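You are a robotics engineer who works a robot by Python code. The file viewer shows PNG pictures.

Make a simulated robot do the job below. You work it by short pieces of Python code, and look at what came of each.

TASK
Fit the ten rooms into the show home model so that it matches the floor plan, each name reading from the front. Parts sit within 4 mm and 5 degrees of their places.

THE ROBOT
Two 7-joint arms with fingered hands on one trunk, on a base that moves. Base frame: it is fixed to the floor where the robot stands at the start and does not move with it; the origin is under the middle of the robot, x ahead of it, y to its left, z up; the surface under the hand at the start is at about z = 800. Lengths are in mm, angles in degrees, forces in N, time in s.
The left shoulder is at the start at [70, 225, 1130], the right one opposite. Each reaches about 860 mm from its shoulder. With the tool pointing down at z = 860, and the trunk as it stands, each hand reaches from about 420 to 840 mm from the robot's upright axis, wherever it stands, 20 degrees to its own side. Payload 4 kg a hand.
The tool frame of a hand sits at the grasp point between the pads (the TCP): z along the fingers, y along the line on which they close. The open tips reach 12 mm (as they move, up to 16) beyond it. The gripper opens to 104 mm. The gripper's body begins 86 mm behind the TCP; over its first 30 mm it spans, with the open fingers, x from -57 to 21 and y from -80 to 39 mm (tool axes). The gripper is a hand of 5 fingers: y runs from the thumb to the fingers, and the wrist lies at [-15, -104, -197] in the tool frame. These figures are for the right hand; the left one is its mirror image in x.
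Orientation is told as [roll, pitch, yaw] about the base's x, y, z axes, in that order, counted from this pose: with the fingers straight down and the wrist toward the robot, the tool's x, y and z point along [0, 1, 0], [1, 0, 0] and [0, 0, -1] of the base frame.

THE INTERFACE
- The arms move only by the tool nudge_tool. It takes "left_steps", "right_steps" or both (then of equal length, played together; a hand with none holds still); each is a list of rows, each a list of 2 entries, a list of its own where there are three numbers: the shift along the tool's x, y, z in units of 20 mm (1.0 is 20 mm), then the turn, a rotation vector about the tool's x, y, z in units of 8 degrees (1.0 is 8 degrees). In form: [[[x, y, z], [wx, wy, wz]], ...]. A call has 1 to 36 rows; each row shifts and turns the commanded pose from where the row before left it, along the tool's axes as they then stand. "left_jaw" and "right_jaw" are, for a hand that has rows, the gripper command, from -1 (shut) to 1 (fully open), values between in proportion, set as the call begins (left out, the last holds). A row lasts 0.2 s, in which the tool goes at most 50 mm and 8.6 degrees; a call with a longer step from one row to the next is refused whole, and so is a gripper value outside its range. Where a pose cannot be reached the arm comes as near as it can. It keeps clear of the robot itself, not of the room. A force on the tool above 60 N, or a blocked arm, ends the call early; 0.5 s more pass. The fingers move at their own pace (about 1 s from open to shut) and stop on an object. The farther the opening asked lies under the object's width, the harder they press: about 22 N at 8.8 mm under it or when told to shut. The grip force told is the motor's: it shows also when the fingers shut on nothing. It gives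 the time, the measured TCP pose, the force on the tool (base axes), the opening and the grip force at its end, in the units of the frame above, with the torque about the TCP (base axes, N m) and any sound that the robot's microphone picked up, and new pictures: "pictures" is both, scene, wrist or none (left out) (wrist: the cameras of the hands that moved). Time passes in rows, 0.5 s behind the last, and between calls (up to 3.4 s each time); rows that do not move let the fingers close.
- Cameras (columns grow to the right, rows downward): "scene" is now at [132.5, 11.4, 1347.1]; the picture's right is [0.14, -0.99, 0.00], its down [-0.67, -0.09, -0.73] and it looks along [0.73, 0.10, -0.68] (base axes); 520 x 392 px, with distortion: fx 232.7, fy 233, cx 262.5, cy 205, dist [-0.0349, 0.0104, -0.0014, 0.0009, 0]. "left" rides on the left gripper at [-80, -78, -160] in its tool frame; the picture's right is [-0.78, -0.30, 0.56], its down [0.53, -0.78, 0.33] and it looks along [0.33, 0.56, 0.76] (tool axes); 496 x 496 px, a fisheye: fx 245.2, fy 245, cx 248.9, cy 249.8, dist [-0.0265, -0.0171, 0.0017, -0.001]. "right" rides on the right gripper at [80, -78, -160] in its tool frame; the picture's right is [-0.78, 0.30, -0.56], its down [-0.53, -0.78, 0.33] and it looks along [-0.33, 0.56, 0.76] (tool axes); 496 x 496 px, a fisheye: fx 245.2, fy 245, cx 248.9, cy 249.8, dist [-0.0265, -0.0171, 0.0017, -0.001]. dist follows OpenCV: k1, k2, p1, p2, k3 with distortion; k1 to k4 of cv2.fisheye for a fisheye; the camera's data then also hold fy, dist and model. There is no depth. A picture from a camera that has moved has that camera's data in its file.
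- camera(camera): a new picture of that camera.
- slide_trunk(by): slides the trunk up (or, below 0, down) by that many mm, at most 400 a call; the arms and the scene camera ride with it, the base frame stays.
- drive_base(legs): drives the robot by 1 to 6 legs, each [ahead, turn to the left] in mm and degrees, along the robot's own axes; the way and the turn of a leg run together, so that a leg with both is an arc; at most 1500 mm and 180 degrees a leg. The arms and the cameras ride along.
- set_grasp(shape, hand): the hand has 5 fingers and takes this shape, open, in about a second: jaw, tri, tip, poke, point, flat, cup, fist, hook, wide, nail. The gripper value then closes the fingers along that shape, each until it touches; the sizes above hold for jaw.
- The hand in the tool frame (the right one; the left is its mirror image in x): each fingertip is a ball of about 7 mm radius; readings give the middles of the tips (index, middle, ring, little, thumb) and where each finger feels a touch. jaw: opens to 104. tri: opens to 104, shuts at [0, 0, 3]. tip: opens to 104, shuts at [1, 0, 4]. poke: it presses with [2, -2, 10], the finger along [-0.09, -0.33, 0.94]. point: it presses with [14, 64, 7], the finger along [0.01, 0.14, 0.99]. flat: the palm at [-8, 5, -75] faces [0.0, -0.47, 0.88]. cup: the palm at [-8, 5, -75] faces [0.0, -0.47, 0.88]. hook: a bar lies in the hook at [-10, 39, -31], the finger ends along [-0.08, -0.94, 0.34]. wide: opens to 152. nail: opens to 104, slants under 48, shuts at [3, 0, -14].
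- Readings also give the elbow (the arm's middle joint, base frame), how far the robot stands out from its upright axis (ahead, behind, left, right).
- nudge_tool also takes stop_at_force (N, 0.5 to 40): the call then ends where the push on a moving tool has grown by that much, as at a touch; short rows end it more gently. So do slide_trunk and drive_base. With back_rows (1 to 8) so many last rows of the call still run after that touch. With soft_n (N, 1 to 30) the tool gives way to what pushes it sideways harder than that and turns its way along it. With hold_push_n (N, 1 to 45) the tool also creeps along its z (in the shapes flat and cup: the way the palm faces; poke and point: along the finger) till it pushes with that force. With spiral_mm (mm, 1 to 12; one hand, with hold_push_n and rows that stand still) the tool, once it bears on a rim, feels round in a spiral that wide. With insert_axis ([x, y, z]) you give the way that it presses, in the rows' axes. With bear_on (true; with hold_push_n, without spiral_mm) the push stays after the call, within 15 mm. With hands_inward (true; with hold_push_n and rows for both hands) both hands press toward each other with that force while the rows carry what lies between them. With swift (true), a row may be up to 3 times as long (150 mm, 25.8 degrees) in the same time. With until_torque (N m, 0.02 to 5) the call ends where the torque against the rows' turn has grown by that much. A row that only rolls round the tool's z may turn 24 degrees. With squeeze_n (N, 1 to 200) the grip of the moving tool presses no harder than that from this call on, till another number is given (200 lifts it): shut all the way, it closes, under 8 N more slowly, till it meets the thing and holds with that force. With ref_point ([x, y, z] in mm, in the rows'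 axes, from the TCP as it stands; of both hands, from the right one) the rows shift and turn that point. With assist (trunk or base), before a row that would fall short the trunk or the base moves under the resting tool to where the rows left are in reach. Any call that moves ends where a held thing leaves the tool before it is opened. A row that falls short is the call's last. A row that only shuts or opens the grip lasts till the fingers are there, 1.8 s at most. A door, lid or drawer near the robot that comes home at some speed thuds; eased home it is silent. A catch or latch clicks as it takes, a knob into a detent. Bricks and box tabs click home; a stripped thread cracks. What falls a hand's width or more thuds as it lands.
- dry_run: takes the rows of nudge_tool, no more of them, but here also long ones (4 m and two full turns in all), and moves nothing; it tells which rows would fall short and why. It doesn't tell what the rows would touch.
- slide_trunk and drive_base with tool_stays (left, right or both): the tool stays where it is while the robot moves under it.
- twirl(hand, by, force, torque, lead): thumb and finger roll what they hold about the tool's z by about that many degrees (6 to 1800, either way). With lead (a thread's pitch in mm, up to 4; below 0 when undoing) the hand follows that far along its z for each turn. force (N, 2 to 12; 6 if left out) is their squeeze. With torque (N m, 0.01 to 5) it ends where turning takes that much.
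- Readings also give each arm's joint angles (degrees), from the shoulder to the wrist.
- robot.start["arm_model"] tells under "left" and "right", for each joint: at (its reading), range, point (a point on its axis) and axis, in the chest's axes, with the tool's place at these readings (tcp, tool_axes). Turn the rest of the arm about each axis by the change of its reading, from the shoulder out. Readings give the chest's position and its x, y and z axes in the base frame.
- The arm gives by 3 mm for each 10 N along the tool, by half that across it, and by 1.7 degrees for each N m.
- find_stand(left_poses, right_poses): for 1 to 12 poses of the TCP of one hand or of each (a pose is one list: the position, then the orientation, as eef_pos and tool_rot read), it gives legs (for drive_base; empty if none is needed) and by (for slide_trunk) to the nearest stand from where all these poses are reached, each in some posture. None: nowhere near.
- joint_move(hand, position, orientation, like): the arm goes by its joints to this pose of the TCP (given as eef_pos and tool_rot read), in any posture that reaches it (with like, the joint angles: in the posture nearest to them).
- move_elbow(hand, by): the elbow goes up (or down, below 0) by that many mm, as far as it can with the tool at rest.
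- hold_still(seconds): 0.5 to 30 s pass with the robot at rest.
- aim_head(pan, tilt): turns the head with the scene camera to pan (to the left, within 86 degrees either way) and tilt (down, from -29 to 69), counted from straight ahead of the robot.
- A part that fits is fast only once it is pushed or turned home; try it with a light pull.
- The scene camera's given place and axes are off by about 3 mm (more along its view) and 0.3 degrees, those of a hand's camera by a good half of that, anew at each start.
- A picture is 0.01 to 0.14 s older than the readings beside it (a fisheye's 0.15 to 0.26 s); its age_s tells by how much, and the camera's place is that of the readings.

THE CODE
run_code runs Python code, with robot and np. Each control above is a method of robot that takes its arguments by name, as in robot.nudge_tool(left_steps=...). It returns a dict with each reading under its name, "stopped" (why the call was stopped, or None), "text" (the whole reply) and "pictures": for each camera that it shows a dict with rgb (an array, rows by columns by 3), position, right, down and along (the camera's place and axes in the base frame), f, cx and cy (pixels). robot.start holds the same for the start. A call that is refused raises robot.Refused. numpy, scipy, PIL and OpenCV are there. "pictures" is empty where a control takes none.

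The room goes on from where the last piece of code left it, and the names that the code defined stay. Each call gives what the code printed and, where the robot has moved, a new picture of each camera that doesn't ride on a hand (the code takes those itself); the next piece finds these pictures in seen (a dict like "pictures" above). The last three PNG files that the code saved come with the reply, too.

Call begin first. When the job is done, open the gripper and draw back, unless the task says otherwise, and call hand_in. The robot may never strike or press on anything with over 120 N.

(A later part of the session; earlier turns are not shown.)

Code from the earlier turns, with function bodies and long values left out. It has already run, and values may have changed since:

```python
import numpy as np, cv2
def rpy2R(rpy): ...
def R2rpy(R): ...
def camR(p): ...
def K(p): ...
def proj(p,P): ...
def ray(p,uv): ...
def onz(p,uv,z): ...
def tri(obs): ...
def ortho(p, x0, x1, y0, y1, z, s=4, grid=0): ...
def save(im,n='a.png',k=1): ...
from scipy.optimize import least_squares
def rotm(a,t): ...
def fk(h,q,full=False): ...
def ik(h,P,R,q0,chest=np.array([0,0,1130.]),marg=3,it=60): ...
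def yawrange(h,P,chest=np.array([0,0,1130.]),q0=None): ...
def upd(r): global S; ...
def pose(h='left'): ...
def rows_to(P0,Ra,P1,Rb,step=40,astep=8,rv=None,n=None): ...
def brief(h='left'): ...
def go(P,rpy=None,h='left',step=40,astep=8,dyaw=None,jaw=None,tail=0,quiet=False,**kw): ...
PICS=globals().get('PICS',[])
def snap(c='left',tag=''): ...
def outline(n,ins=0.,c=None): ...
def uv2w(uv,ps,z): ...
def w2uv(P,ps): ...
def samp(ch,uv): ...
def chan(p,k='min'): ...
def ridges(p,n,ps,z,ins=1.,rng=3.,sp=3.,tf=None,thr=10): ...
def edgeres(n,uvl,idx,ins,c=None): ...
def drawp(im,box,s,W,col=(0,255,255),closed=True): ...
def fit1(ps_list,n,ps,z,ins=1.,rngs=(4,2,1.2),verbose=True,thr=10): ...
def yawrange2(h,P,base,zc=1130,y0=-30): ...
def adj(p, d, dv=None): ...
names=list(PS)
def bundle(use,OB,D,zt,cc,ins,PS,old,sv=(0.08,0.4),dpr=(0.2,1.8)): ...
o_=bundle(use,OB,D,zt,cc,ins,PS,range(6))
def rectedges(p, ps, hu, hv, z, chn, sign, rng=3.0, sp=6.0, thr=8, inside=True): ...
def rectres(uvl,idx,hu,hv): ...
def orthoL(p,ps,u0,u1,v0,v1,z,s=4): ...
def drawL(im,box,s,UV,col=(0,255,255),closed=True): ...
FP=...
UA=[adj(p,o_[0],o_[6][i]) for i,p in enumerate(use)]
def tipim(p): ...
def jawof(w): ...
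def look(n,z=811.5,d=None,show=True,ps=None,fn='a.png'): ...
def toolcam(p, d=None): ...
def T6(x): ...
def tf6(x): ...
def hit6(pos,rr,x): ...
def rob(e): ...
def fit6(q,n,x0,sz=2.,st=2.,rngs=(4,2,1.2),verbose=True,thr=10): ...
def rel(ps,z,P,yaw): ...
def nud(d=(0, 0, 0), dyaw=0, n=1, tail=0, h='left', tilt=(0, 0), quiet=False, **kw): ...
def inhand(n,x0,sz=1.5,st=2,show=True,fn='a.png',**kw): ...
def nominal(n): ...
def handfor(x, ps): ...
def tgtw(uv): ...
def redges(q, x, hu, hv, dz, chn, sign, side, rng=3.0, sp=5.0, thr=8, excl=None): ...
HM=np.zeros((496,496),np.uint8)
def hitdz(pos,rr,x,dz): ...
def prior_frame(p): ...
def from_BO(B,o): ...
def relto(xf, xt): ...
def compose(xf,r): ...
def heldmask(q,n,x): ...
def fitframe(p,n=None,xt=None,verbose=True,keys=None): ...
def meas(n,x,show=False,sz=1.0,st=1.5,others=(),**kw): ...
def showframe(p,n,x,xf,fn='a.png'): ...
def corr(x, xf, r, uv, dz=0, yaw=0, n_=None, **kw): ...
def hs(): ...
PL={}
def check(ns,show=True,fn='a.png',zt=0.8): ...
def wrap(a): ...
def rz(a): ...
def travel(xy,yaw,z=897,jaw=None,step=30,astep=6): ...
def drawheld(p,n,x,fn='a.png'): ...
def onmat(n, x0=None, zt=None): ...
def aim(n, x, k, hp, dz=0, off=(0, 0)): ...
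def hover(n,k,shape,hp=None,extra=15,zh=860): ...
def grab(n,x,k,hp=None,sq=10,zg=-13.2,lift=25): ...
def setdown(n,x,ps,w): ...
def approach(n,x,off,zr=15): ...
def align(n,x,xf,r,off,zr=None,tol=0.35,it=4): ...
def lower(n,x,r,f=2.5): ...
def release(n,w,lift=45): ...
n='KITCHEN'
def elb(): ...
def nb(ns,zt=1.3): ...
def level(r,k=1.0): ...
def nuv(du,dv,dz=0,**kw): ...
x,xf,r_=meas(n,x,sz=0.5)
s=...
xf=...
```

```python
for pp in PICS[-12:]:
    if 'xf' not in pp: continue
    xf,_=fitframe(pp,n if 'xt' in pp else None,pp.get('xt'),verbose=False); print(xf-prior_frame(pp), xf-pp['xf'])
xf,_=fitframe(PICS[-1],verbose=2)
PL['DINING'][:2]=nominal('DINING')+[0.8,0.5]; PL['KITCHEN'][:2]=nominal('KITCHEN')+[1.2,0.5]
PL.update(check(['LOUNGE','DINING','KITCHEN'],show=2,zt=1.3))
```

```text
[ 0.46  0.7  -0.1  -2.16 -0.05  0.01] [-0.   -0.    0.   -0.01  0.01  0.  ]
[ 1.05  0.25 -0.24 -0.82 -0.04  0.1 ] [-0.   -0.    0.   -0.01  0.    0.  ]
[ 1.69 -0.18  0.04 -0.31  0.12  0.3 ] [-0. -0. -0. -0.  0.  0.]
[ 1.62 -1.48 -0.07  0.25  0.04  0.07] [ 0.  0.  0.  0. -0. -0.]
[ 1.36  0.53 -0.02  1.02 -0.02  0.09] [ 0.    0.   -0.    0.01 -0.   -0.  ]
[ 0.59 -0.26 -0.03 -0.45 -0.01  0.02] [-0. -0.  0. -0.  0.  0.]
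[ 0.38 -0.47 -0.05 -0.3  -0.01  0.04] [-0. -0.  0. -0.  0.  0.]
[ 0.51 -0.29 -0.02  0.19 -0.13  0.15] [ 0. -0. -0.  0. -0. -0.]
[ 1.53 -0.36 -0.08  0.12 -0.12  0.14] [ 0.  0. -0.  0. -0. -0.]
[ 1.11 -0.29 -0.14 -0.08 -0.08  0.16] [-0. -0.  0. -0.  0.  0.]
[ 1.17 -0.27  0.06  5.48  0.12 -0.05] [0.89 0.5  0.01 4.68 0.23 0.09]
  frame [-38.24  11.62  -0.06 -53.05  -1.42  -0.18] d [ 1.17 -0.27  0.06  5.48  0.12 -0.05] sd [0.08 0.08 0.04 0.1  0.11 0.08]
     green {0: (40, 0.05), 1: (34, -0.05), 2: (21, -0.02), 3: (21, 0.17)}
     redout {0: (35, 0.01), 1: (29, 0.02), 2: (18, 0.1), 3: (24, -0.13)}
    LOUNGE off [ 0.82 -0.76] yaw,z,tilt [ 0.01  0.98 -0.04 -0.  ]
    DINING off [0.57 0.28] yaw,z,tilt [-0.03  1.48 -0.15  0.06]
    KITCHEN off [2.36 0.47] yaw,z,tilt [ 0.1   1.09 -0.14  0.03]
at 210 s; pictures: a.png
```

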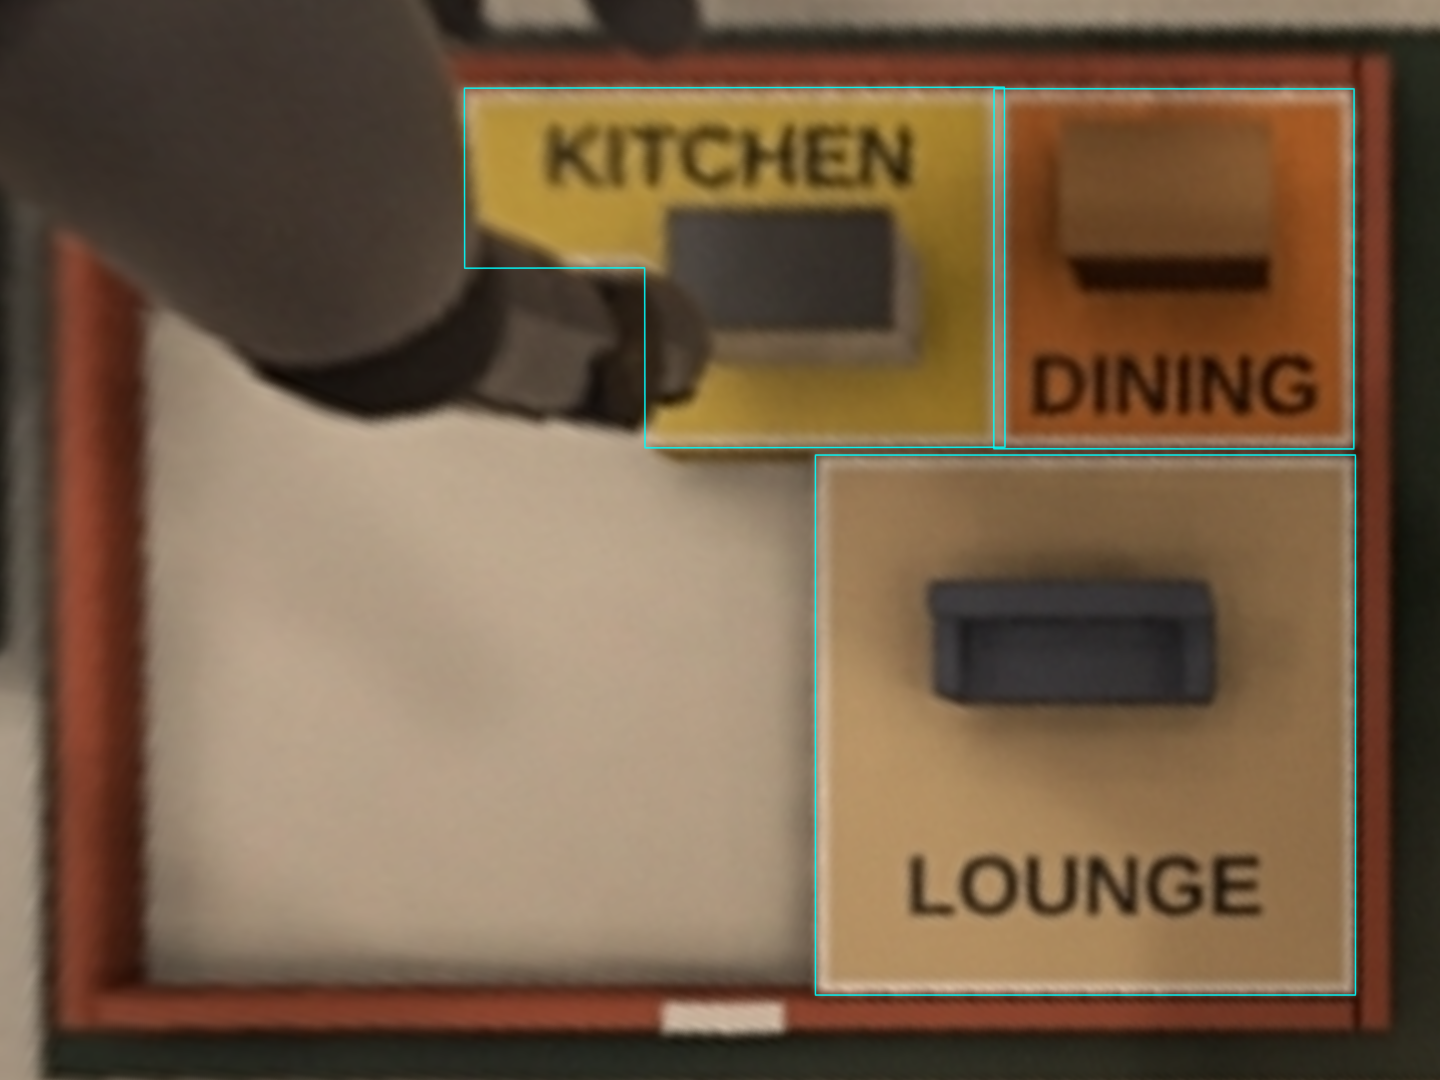

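```python
PL['KITCHEN'][:2]=nominal('KITCHEN')+[1.3,0.4]
def snap(c='left',tag=''):
    upd(robot.hold_still(seconds=0.5))
    r=robot.camera(camera=c); p=r['pictures'][c]; p['tag']=tag; p['cam']=c
    if c!='scene': p['tcp']=pose(c)
    PICS.append(p); return p
n='HALL'; x=hover(n,90,'tip'); elb(); x=grab(n,x,90); elb()
```

```text
t 213.3 left [665.3, 315.2, 896.9] [0.3, -0.5, -63.9] F [-0.5, 0.9, 0.4] w 38.7 g 0.0 q [78, 87, -84, 82, 123, -64, -63]  | 
t 214.5 left [665.1, 314.7, 860.7] [0.2, 0.3, -63.8] F [0.9, -0.6, 0.7] w 38.7 g 0.1 q [74, 86, -86, 81, 124, -59, -66]  | 
  HALL [  1.35   5.5  -89.94 -46.57   0.13   0.24] sd [0.17 0.16 0.15 0.41 0.18 0.19] n [ 0 22 12 12 10 25 12  8] mad 0.06
   elbow [ 327.7  448.9 1118.8] wall gap 68
t 217.4 left [664.6, 314.3, 830.8] [0.2, 0.3, -63.8] F [-1.3, 0.5, -0.1] w 38.7 g 0.1 q [71, 84, -87, 80, 127, -56, -70]  | 
  HALL [ -0.22   5.82 -89.93 -16.82   0.13   0.28] sd [0.24 0.19 0.19 0.42 0.18 0.18] n [ 0  4 12 12 10 21 12  4] mad 0.04
t 219.7 left [664.7, 314.6, 827.2] [0.2, 0.3, -63.8] F [0.7, -0.4, -0.6] w 38.7 g 0.0 q [70, 84, -87, 80, 127, -55, -70]  | 
t 221.8 left [664.6, 314.7, 827.3] [0.2, 0.3, -63.8] F [0.2, 0.6, -0.3] w 22.3 g 9.6 q [70, 84, -87, 80, 127, -55, -70]  | 
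   touch [[-0.9, 14.0, 4.1], None, None, None, [-0.4, -12.0, 2.9]] [-0.04, -0.11, -0.25]
  HALL [  1.32   6.27 -90.7  -13.12   0.73  -0.2 ] sd [0.21 0.19 0.25 0.44 0.4  0.45] n [ 0 21  8 12 10 17  9] mad 0.04
t 223.8 left [664.9, 312.7, 852.5] [0.0, 0.4, -63.5] F [-0.6, 0.0, 0.6] w 22.3 g 10.2 q [72, 85, -85, 81, 124, -58, -66]  | 
   touch [[-1.1, 14.5, 4.5], None, None, None, [-0.1, -12.3, 3.2]] None
  HALL [  1.27   6.17 -90.62 -13.08   1.1   -0.46] sd [0.2  0.17 0.25 0.39 0.41 0.45] n [ 0 17  7 12 10 18 10] mad 0.04
   elbow [ 331.9  449.7 1118.2] wall gap 67
at 224 s; pictures: scene, l.png, a.png
```

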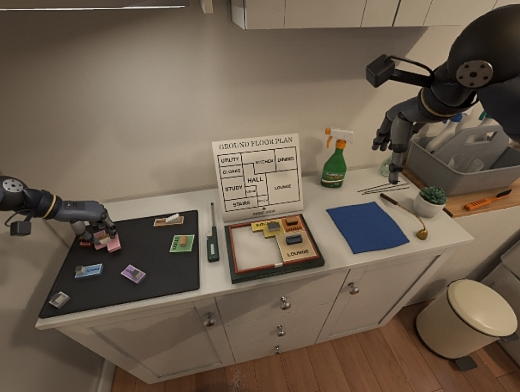

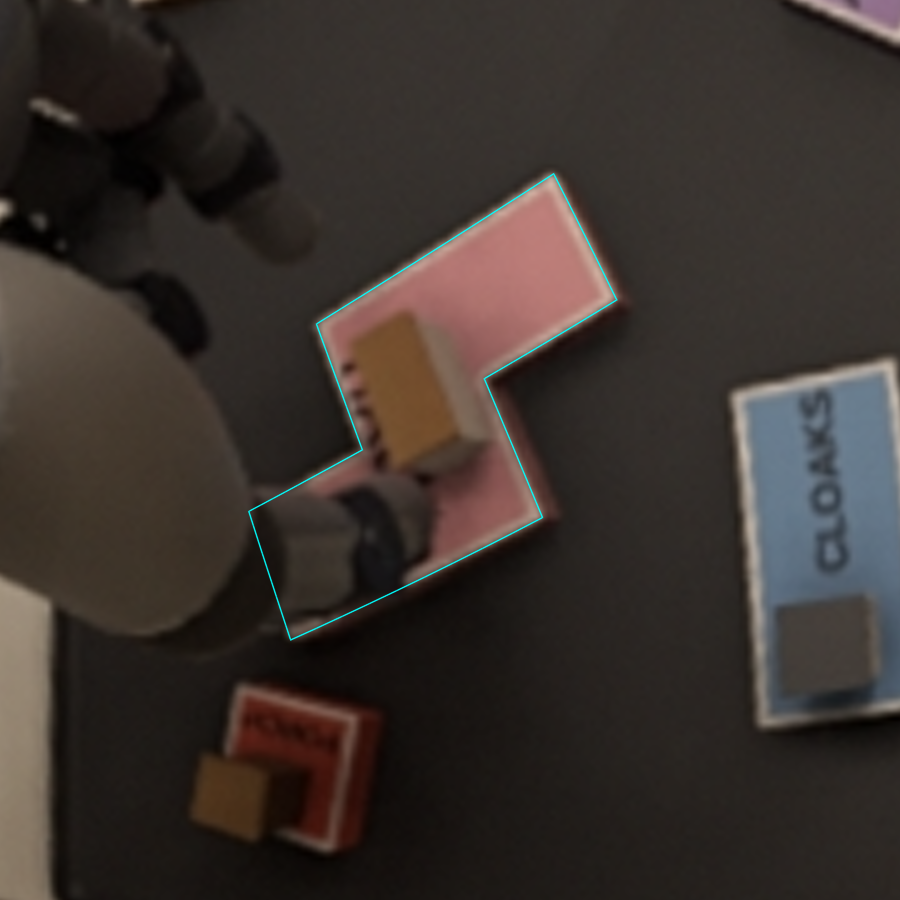

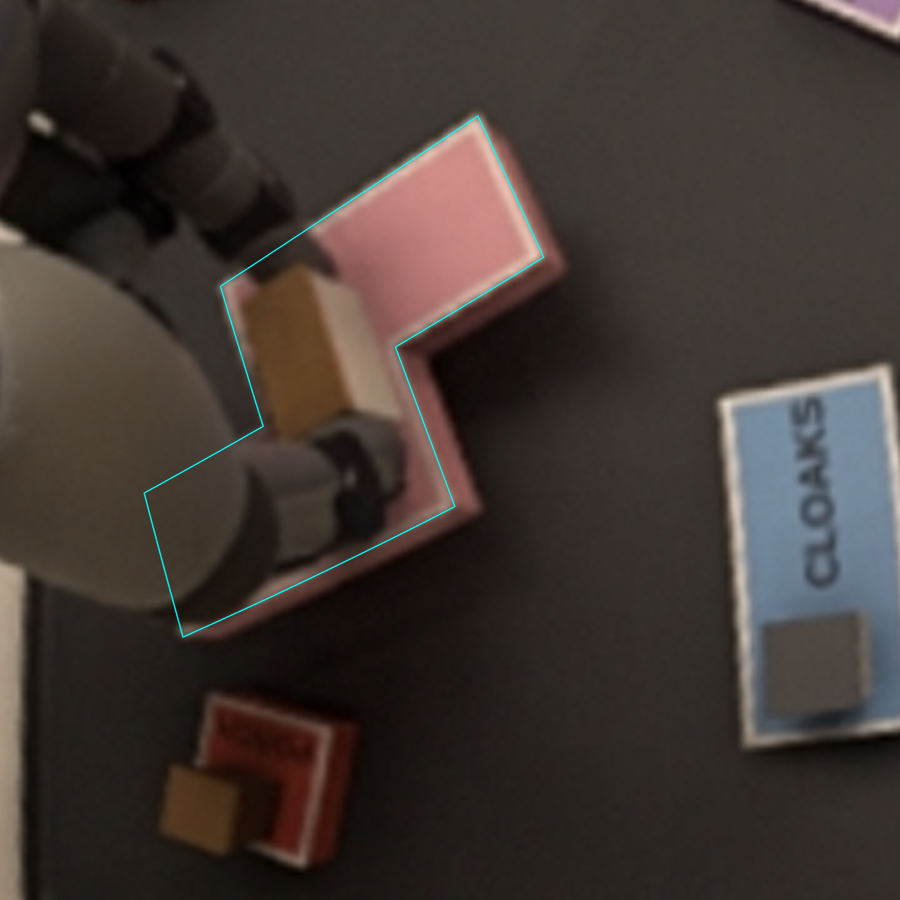

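```python
setdown(n,x,[668,240,-78],38); elb()
x=hover(n,0,'tip'); x=grab(n,x,0); elb()
```

```text
t 228.2 left [667.6, 232.4, 881.2] [-0.1, -0.1, 12.4] F [0.5, -0.1, 0.4] w 20.2 g 10.0 q [74, 83, -83, 116, 49, -67, 70]  | 
t 229.7 left [667.0, 234.4, 830.1] [0.1, 0.2, 12.8] F [-0.1, 0.1, 0.4] w 20.2 g 9.4 q [68, 81, -86, 114, 43, -62, 76]  | 
t 231.5 left [668.6, 234.4, 826.9] [0.1, 0.1, 12.8] F [0.6, -0.5, 1.0] w 20.2 g 9.7 q [67, 80, -86, 113, 42, -61, 76] STOP:stopped in row 7 (left hand): the force on the tool changed by as much as was asked; the commanded pose now lies on the row's line, as far along as the tool got | 
   touch [[-1.8, 13.4, 3.8], None, None, None, [-0.6, -12.0, 3.2]] None
t 233.4 left [668.8, 234.4, 826.5] [0.1, 0.1, 12.8] F [-0.5, -0.2, 1.2] w 37.1 g 0.1 q [67, 80, -86, 113, 42, -61, 76]  | 
t 234.6 left [668.8, 234.5, 862.2] [0.1, 0.1, 12.8] F [0.3, 0.1, -0.4] w 37.1 g 0.0 q [70, 82, -82, 115, 47, -65, 72]  | 
  HALL [ -0.33   5.7  -90.48 -47.3    0.02  -0.02] sd [0.16 0.15 0.15 0.39 0.18 0.18] n [ 1 25 12 12 10 25 12  6] mad 0.05
[667.25 240.61 -77.71]
   elbow [ 345.8  441.4 1112.7] wall gap 77
t 239.7 left [668.4, 235.1, 896.6] [0.0, 0.3, -77.8] F [-0.3, 0.8, -0.2] w 29.8 g 0.0 q [71, 78, -74, 85, 119, -68, -64]  | 
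t 240.7 left [667.3, 235.3, 859.8] [0.0, 0.4, -77.7] F [-0.9, 1.1, -0.1] w 29.8 g 0.1 q [68, 78, -75, 84, 120, -64, -67]  | 
  HALL [ -4.67  -0.05   0.18 -46.04   0.14  -0.02] sd [0.15 0.15 0.13 0.39 0.18 0.18] n [10 25  8 10  6 15 10 12] mad 0.05
t 243.7 left [668.8, 233.2, 830.8] [0.0, 0.4, -77.7] F [0.1, -0.2, -0.2] w 29.8 g 0.1 q [64, 76, -76, 82, 120, -61, -69]  | 
  HALL [ -6.4   -0.25   0.09 -16.15   0.12   0.01] sd [0.16 0.17 0.18 0.37 0.18 0.18] n [10 25  8  0  3 12  0 12] mad 0.06
t 246.1 left [668.0, 232.7, 828.1] [0.0, 0.4, -77.7] F [-0.7, -0.8, -0.3] w 29.8 g 0.1 q [64, 76, -76, 82, 120, -61, -70]  | 
t 248.4 left [667.8, 232.7, 828.2] [0.0, 0.4, -77.7] F [0.4, 0.8, 0.1] w 9.5 g 10.1 q [64, 76, -76, 82, 121, -61, -70]  | 
   touch [[-1.4, 5.6, 4.3], None, None, None, [0.5, -6.2, 2.2]] [0.12, -0.05, -0.19]
  HALL [ -5.56  -0.99  -1.28 -12.92  -0.35   0.42] sd [0.25 0.2  0.34 0.46 0.66 0.43] n [10 25  7  6  0 12  2 12] mad 0.07
t 250.2 left [668.1, 234.0, 852.1] [0.1, 0.4, -77.7] F [0.0, -1.1, -0.2] w 9.5 g 9.9 q [66, 77, -74, 84, 120, -64, -67]  | 
   touch [[-0.6, 5.9, 4.3], None, None, None, [-0.2, -7.0, 2.3]] None
  HALL [ -5.79  -1.05  -0.91 -12.71  -1.66   0.41] sd [0.22 0.17 0.29 0.4  0.55 0.44] n [10 25  8  6  1 12  2 12] mad 0.07
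   elbow [ 370.1  429.4 1094.6] wall gap 91
at 251 s; pictures: scene, l.png, a.png
```

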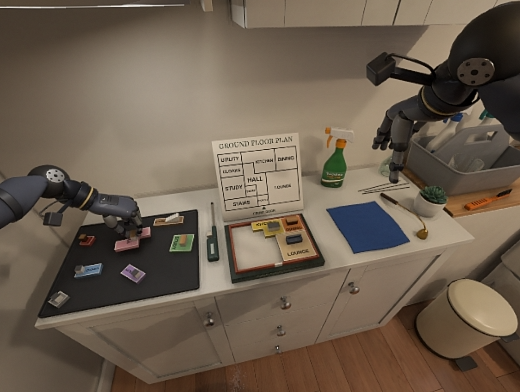

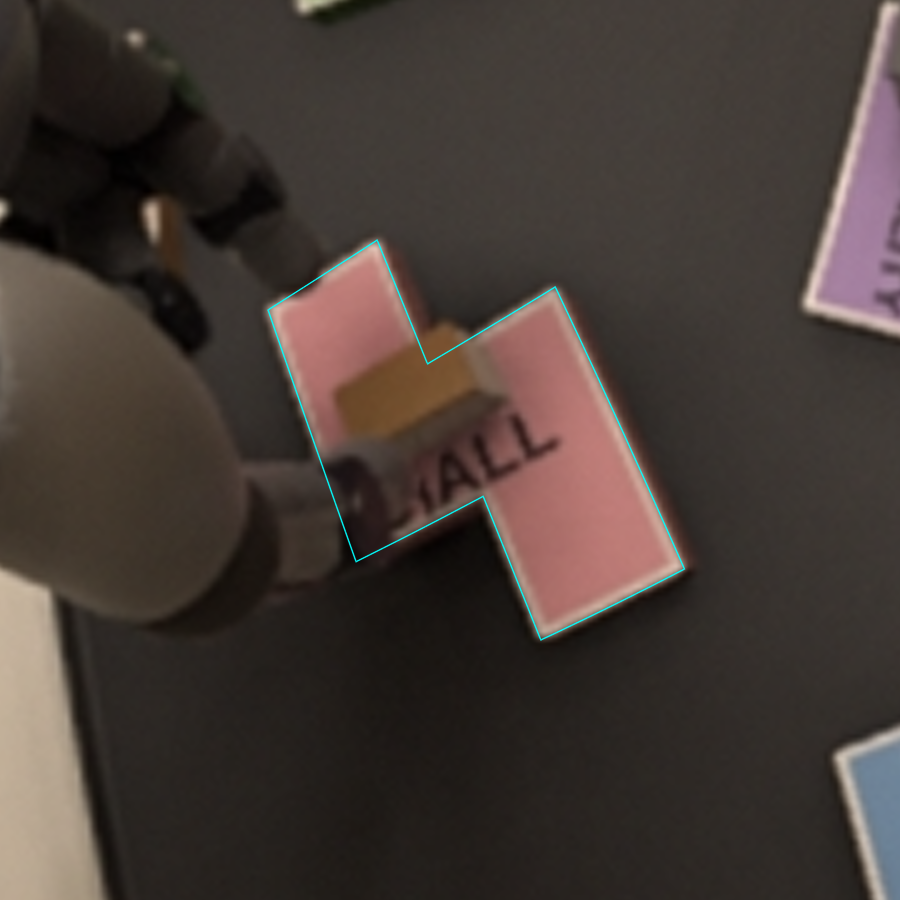

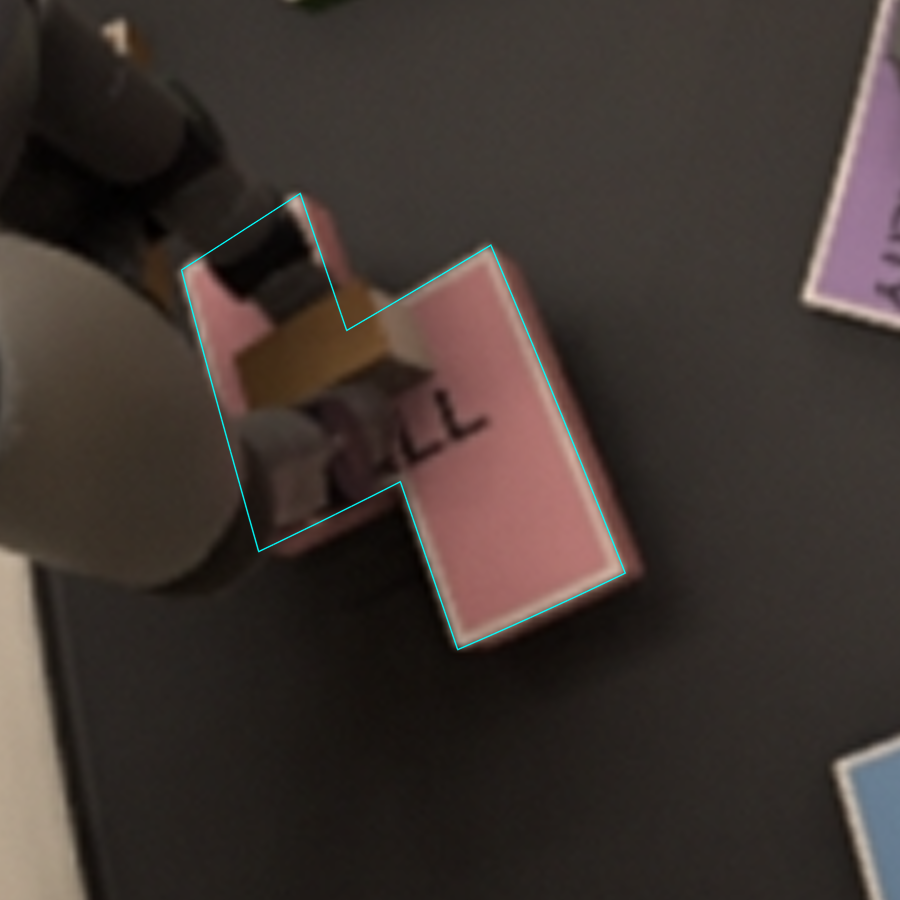

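```python
off=np.array([-2.0,-2.2]); x,xf,r_=approach(n,x,off)
if np.abs(r_[4:]).max()>0.9:
    level(r_); x,xf,r_=meas(n,x,sz=0.5); x,xf,r_=align(n,x,xf,r_,off,13,tol=0.7,it=2)
x,xf,r_=lower(n,x,r_); nb(['LOUNGE','KITCHEN'])
```

```text
t 255.3 left [619.6, -128.8, 903.8] [0.0, -0.3, 6.2] F [-0.4, -1.2, -0.5] w 9.4 g 9.8 q [78, 25, -81, 107, 43, -102, 96]  | 
t 256.7 left [620.3, -130.1, 862.3] [-0.4, 0.0, 6.2] F [0.3, 0.0, 0.1] w 9.4 g 9.6 q [74, 25, -84, 106, 39, -99, 97]  | 
  HALL [ -5.83  -1.    -0.74 -12.8   -2.06   0.74] sd [0.25 0.17 0.35 0.4  0.69 0.45] n [10 25  6  6  0 13  4 12] mad 0.04
  in frame [-16.58  -1.83   0.14  16.55  -2.11   0.16]  off nominal [-1.58 -1.83]
  HALL [ -5.8   -0.97  -0.75 -12.86  -2.05   0.86] sd [0.26 0.17 0.37 0.4  0.7  0.46] n [10 25  6  6  0 12  3 12] mad 0.03
  in frame [-16.75  -2.42   0.12  14.77  -2.11   0.26]  off nominal [-1.75 -2.42]
  HALL [ -5.73  -0.97  -0.85 -12.94  -1.95   0.89] sd [0.25 0.17 0.36 0.4  0.69 0.45] n [10 25  6  6  0 13  2 12] mad 0.03
  in frame [-16.53  -1.74   0.07  15.11  -0.1    0.43]  off nominal [-1.53 -1.74]
  HALL [ -6.    -2.03   3.1  -12.87  -1.93   0.35] sd [0.19 0.17 0.24 0.39 0.55 0.41] n [10 25  6  0  1 10  9 12] mad 0.04
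  in frame [-15.63  -2.59   4.01  12.56  -0.14  -0.21]  off nominal [-0.63 -2.59]
  HALL [ -5.97  -1.38   0.9  -12.85  -2.09   0.54] sd [0.22 0.17 0.29 0.4  0.59 0.44] n [10 25  6  5  1 12  8 12] mad 0.03
  in frame [-18.53  -1.95  -2.29  12.58  -0.3    0.11]  off nominal [-3.53 -1.95]
t 265.9 left [620.5, -128.2, 847.0] [-0.3, -1.9, 2.0] F [-0.8, 0.0, 0.7] w 9.5 g 10.0 q [73, 26, -86, 107, 36, -95, 95] STOP:stopped in row 15 (left hand): the force on the tool changed by as much as was asked; the commanded pose now lies on the row's line, as far along as the tool got | 
   touch [[-1.1, 6.1, 4.1], None, None, None, [-0.5, -7.1, 3.0]] None
  HALL [ -5.97  -1.15   0.69 -12.8   -2.26   0.78] sd [0.2  0.18 0.23 0.39 0.47 0.45] n [10 25  6  4  1  8  8 12] mad 0.03
  in frame [-18.24  -1.59  -2.5    1.23  -0.49   0.37]  off nominal [-3.24 -1.59]
    nb LOUNGE off [ 0.75 -0.98] yaw,z [0.01 1.06]  vs known [-0.07 -0.23]
    nb KITCHEN off [ 2.29 -0.02] yaw,z [0.05 1.26]  vs known [ 0.99 -0.42]
at 266 s; pictures: scene, a.png
```

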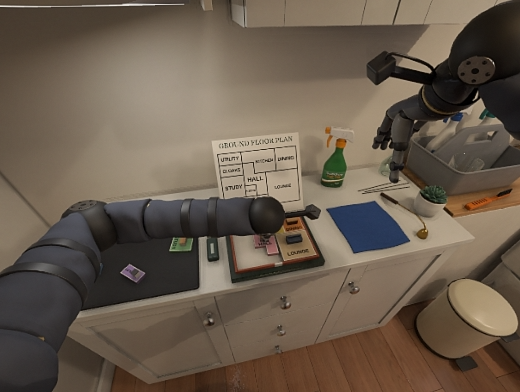

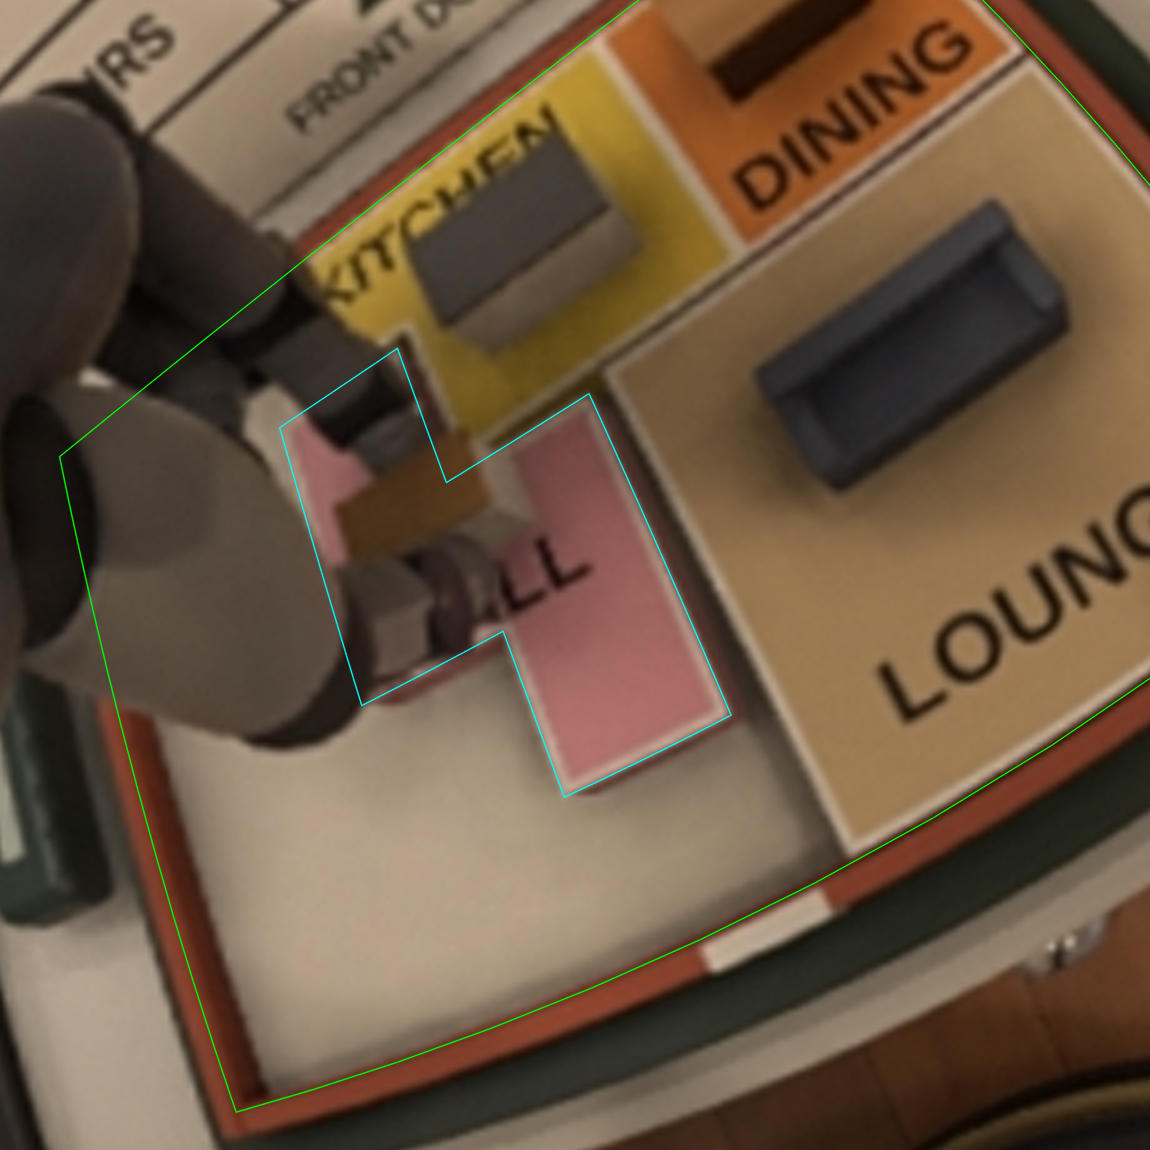

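```python
corr(x,xf,r_,nominal(n)+[-0.5,-0.7],dz=0.2,quiet=True)
x,xf,r_=meas(n,x,sz=0.5)
corr(x,xf,r_,nominal(n)+[1.5,1.0],dz=0,quiet=True); hs()
x,xf,r_=meas(n,x,sz=0.5,show=True)
```

```text
HALL [ -5.98  -1.     0.05 -12.94  -2.64   1.02] sd [0.25 0.17 0.35 0.4  0.68 0.47] n [10 25  6  6  0  9  4 12] mad 0.04
  in frame [-16.34  -0.    -0.74   1.13  -0.83   0.69]  off nominal [-1.34 -0.  ]
   meanF [-0.61, 0.4, 0.37] [-1.3, 0.2, -0.7] [0.01, 0.02, -0.01]
  HALL [ -6.1   -1.66   0.29 -12.41  -2.89   2.57] sd [0.19 0.2  0.23 0.46 0.53 0.68] n [10 25  7  6  1  9  4 12] mad 0.12
  in frame [-12.79   0.82   0.01   1.67  -1.12   2.17]  off nominal [2.21 0.82]
at 270 s; pictures: scene, a.png
```

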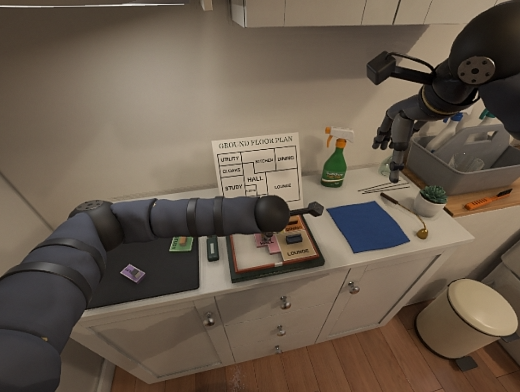

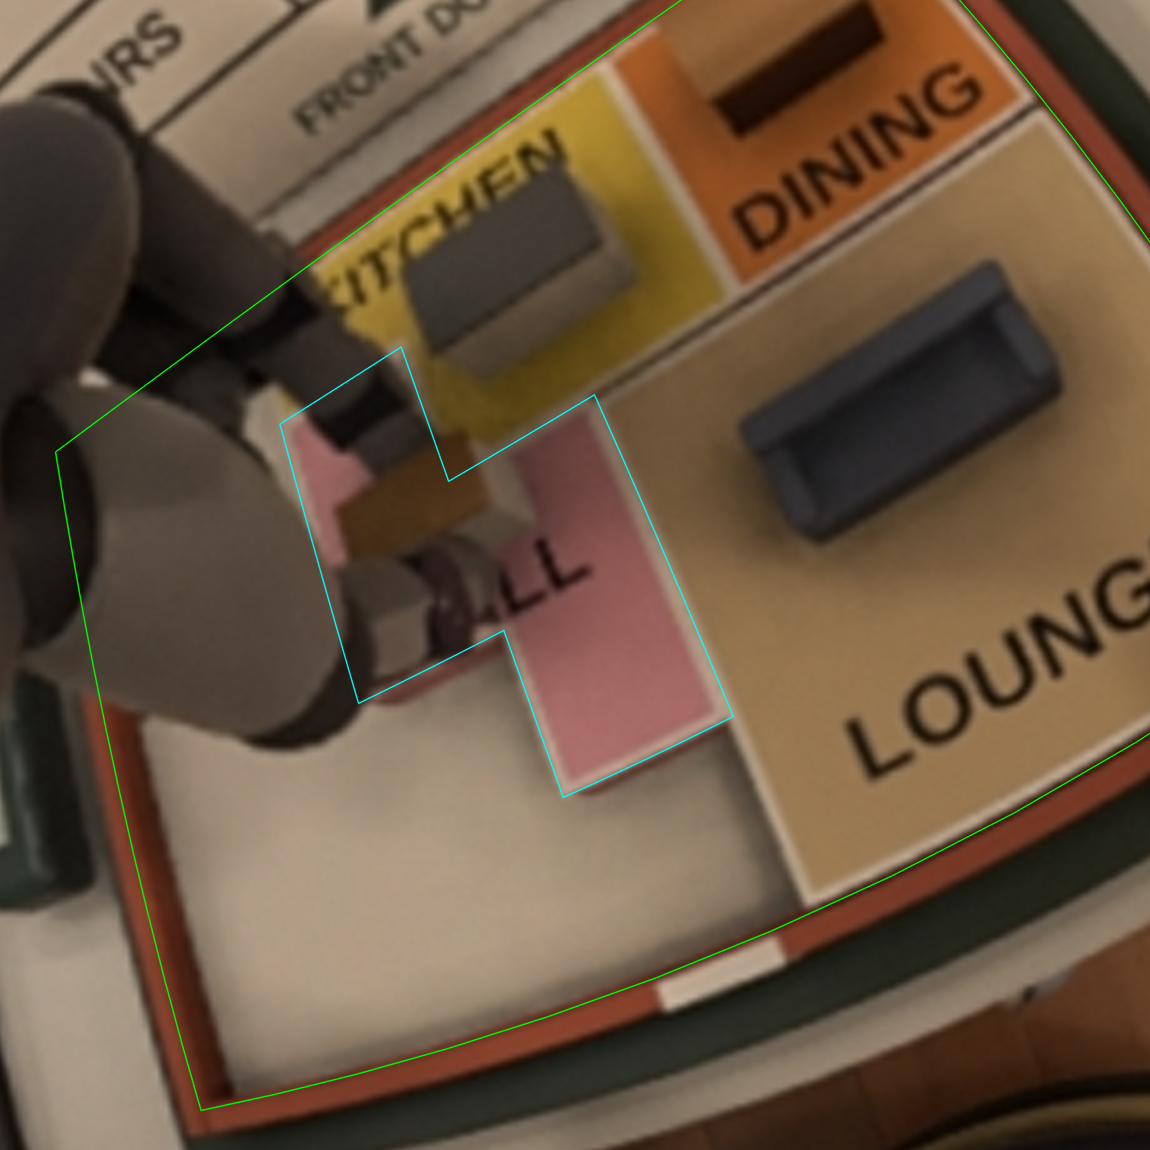

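```python
release(n,23); PL[n]=np.array([*(nominal(n)+[1.2,0.8]),0,1.3,0,0])
open('i.py','w').write('''
INN=2.3
def inners(p,n,tf,rng=1.5,sp=2.,thr=5,mask=None):
    V=outline(n,INN); out=[]; ch=chan(p,'min'); ts=np.arange(-rng-1,rng+1.01,0.25)
    for i in range(len(V)):
        a,b=V[i],V[(i+1)%len(V)]; L=np.linalg.norm(b-a); e=(b-a)/L; nn=np.array([-e[1],e[0]])
        for s in np.linspace(3,L-3,max(2,int((L-6)/sp)+1)):
            Q=a+e*(s+np.array([-1.2,0,1.2]))[:,None,None]+nn*ts[None,:,None]
            uv=proj(p,tf(Q)); c=uv[1,len(ts)//2]
            if np.hypot(*(c-[248,248]))>243: continue
            if mask is not None and mask[int(np.clip(c[1],0,495)),int(np.clip(c[0],0,495))]: continue
            pr=samp(ch,uv).mean(0); g=pr[:-4]-pr[4:]; j=np.argmax(g)
            if j<1 or j>len(g)-2 or g[j]<thr: continue
            t=ts[j+2]+0.25*0.5*(g[j-1]-g[j+1])/(g[j-1]-2*g[j]+g[j+1]-1e-9)
            out.append((i,*proj(p,tf(a+e*s+nn*t)),g[j],t))
    return np.array(out).reshape(-1,5)
def fit6i(q,n,x0,sz=2.,st=2.,rngs=(2,1.2,1.0),verbose=True,mask=None):
    x0=np.array(x0,float); x=x0.copy()
    for k,rg in enumerate(rngs):
        o=inners(q,n,tf6(x),rg,mask=mask); rr=ray(q,o[:,1:3]); idx=o[:,0].astype(int)
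        f=0.2 if k==0 and len(rngs)>1 else 1
        r=least_squares(lambda x:np.r_[0.6*rob(edgeres(n,hit6(q['position'],rr,x),idx,INN)/(0.5 if k==0 else 0.25)),(x[3]-x0[3])/sz/f,(x[4:]-x0[4:])/st/f,(x[:3]-x0[:3])/10],x); x=r.x
    sd=np.sqrt(np.diag(np.linalg.inv(r.jac.T@r.jac)))
    if verbose: print(' ',n,x,'sd',sd,'n',np.bincount(idx),'mad',np.median(np.abs(edgeres(n,hit6(q['position'],rr,x),idx,INN))).round(2))
    return x
''')
exec(open('i.py').read())
PS0={k:o_[4][i].copy() for i,k in enumerate(names)}; PS0['PORCH'][2]+=180
for m in names:
    ts=[]
    for q in UA:
        if np.linalg.norm(q['position'][:2]-PS0[m][:2])>150: continue
        o=inners(q,m,tf6([*PS0[m],o_[1],0,0]),1.2)
        if len(o): ts.append(o[:,4])
    print(m,np.percentile(np.concatenate(ts),[25,50,75])+INN)
```

```text
t 271.9 left [623.1, -133.3, 848.7] [-0.3, -1.9, 4.9] F [-0.4, -0.3, -0.2] w 23.1 g 0.1 q [73, 25, -86, 105, 36, -97, 97]  | 
t 273.5 left [622.6, -133.6, 893.4] [-0.4, -1.8, 5.3] F [-0.5, -0.7, 1.0] w 23.1 g 0.0 q [76, 24, -82, 107, 40, -101, 96]  | 
LOUNGE [2.18 2.3  2.46]
STUDY [2.15 2.29 2.41]
DINING [2.13 2.19 2.28]
UTILITY [2.08 2.15 2.24]
CLOAKS [2.19 2.33 2.41]
STAIRS [2.16 2.28 2.36]
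PORCH [2.   2.09 2.23]
STORE [2.02 2.15 2.25]
KITCHEN [2.09 2.2  2.33]
HALL [2.15 2.29 2.47]
at 274 s; pictures: scene
```

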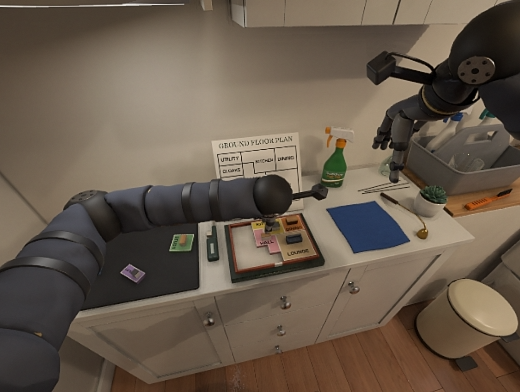

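```python
INN=2.25
def check(ns,show=True,fn='a.png',zt=1.2,p=None):
    p=snap() if p is None else p
    chan(p,'b'); chan(p,'min'); xf,_=fitframe(p,verbose=False); q=toolcam(p); out={}
    for m in ns:
        r0=np.array([*(PL[m][:3] if m in PL else [*nominal(m),0]),zt,0,0],float)
        try:
            xt=fit6i(q,m,compose(xf,r0),0.2,0.15,verbose=False,mask=HM); out[m]=relto(xf,xt)
            print('   ',m,'off',out[m][:2]-nominal(m),'yaw,z,tilt',out[m][2:])
        except Exception as e: print(m,'no fit',e)
    p['xf']=xf
    if show:
        B,o=T6(xf); s=6; us=-120+np.arange(240*s)/s; vs=90-np.arange(180*s)/s; U,V=np.meshgrid(us,vs)
        uv=proj(q,o+B[:,2]*zt+np.stack([U,V],-1)@B[:,:2].T).astype(np.float32); im=cv2.remap(p['rgb'],uv[...,0],uv[...,1],cv2.INTER_CUBIC)
        if show>1:
            for m,r in out.items():
                t=np.radians(r[2]); drawL(im,(-120,120,-90,90),s,outline(m,INN)@np.array([[np.cos(t),np.sin(t)],[-np.sin(t),np.cos(t)]])+r[:2])
        save(im,fn)
    return out
def nb(ns,zt=1.2): return check(ns,show=False,zt=zt,p=PICS[-1])
def top(): go([680,-50,897],[0,0,5],tail=1)
top(); PL.update(check(list(PL),show=2))
```

```text
t 274.8 left [678.4, -50.3, 894.4] [0.0, -0.4, 4.8] F [0.4, 0.3, 0.0] w 23.1 g 0.1 q [76, 38, -79, 106, 43, -91, 84]  | 
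    LOUNGE off [ 0.01 -0.59] yaw,z,tilt [-0.01  1.4   0.03 -0.08]
    DINING off [0.06 0.27] yaw,z,tilt [-0.06  1.43  0.05 -0.1 ]
    KITCHEN off [1.17 0.25] yaw,z,tilt [ 0.03  1.45  0.08 -0.05]
    HALL off [1.26 1.  ] yaw,z,tilt [0.12 1.47 0.02 0.  ]
at 275 s; pictures: scene, a.png
```

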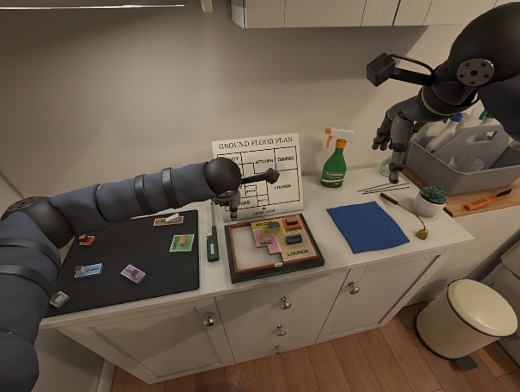

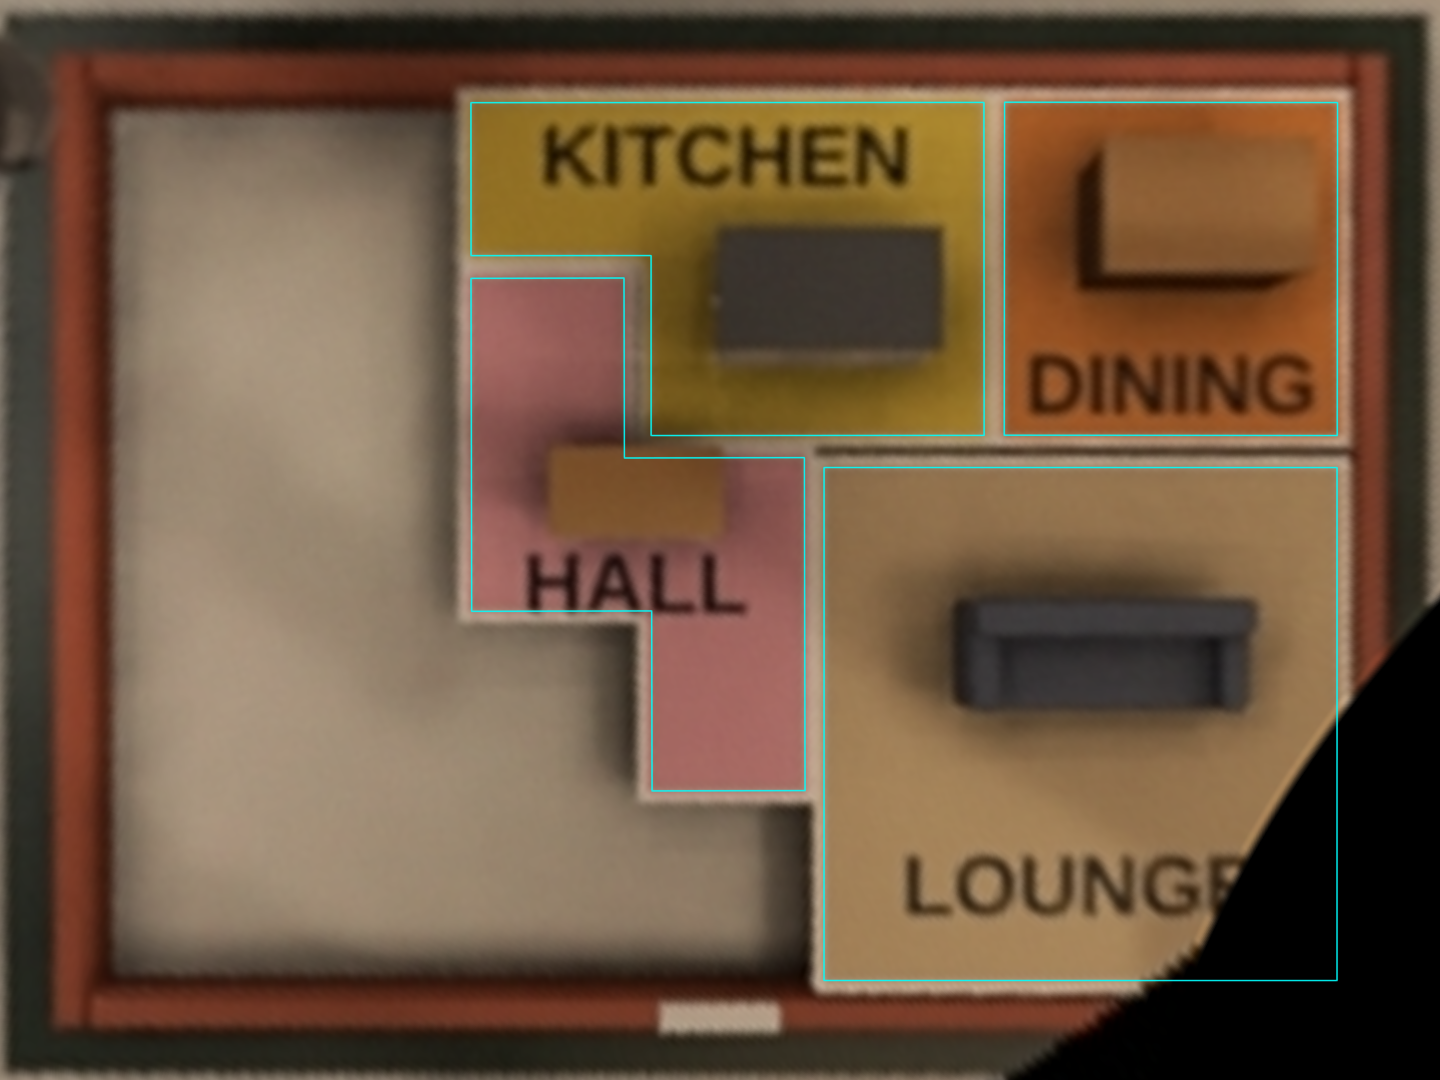

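```python
n='STORE'; travel([600,250],-30); x=hover(n,90,'tip'); elb(); x=grab(n,x,90,sq=8); elb()
```

```text
t 278.0 left [602.0, 250.4, 898.9] [-0.1, 0.2, -29.7] F [0.1, 0.4, 0.4] w 23.1 g 0.1 q [68, 100, -77, 119, 86, -44, 6]  | 
t 279.7 left [512.1, 379.1, 896.9] [-0.2, -0.1, -30.2] F [-0.4, 0.3, 0.3] w 28.9 g 0.0 q [76, 122, -90, 115, 112, -44, -34]  | 
t 280.6 left [513.4, 380.8, 858.5] [-0.1, -0.1, -29.8] F [-0.4, -0.4, 0.0] w 28.9 g 0.1 q [76, 120, -96, 114, 111, -37, -35]  | 
  STORE [  0.54   4.11 -90.08 -45.45  -0.14  -0.11] sd [0.28 0.3  0.78 0.71 0.2  0.2 ] n [ 5  9 10  3] mad 0.04
   elbow [ 138.9  467.7 1159.6] wall gap 32
t 283.7 left [514.8, 379.9, 830.2] [-0.1, -0.1, -29.8] F [-0.7, 0.2, 0.3] w 28.9 g 0.0 q [76, 118, -101, 112, 111, -33, -37]  | 
  STORE [ -0.92   3.46 -90.44 -15.84  -0.19  -0.01] sd [0.37 0.33 1.   0.67 0.2  0.2 ] n [ 8  3 10  2] mad 0.05
t 286.1 left [514.2, 378.9, 826.8] [-0.1, -0.1, -30.3] F [-0.2, -0.4, -0.3] w 28.9 g 0.1 q [76, 118, -102, 112, 111, -32, -38]  | 
t 288.1 left [514.2, 379.0, 826.8] [-0.1, -0.1, -30.3] F [0.2, -0.9, -1.0] w 10.1 g 8.0 q [76, 118, -102, 112, 111, -32, -38]  | 
   touch [[-1.3, 4.8, 4.1], None, None, None, [0.0, -9.5, 2.6]] [0.05, -0.01, 0.22]
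  STORE [ -0.78   4.37 -92.7  -13.12  -0.31   0.08] sd [0.43 0.33 1.2  0.66 0.78 0.94] n [ 4  2 10  1] mad 0.04
t 290.0 left [513.2, 379.7, 851.3] [-0.1, -0.1, -30.3] F [-0.1, 0.1, -0.4] w 10.0 g 7.7 q [76, 120, -97, 113, 111, -36, -36]  | 
   touch [[-1.3, 4.5, 5.1], None, None, None, [-0.8, -9.4, 3.1]] None
  STORE [ -0.79   4.14 -92.29 -13.08  -0.77   0.78] sd [0.45 0.26 1.44 0.49 1.13 1.9 ] n [ 4  2 10  1] mad 0.05
   elbow [ 142.   467.8 1156.9] wall gap 32
at 291 s; pictures: scene, l.png, a.png
```

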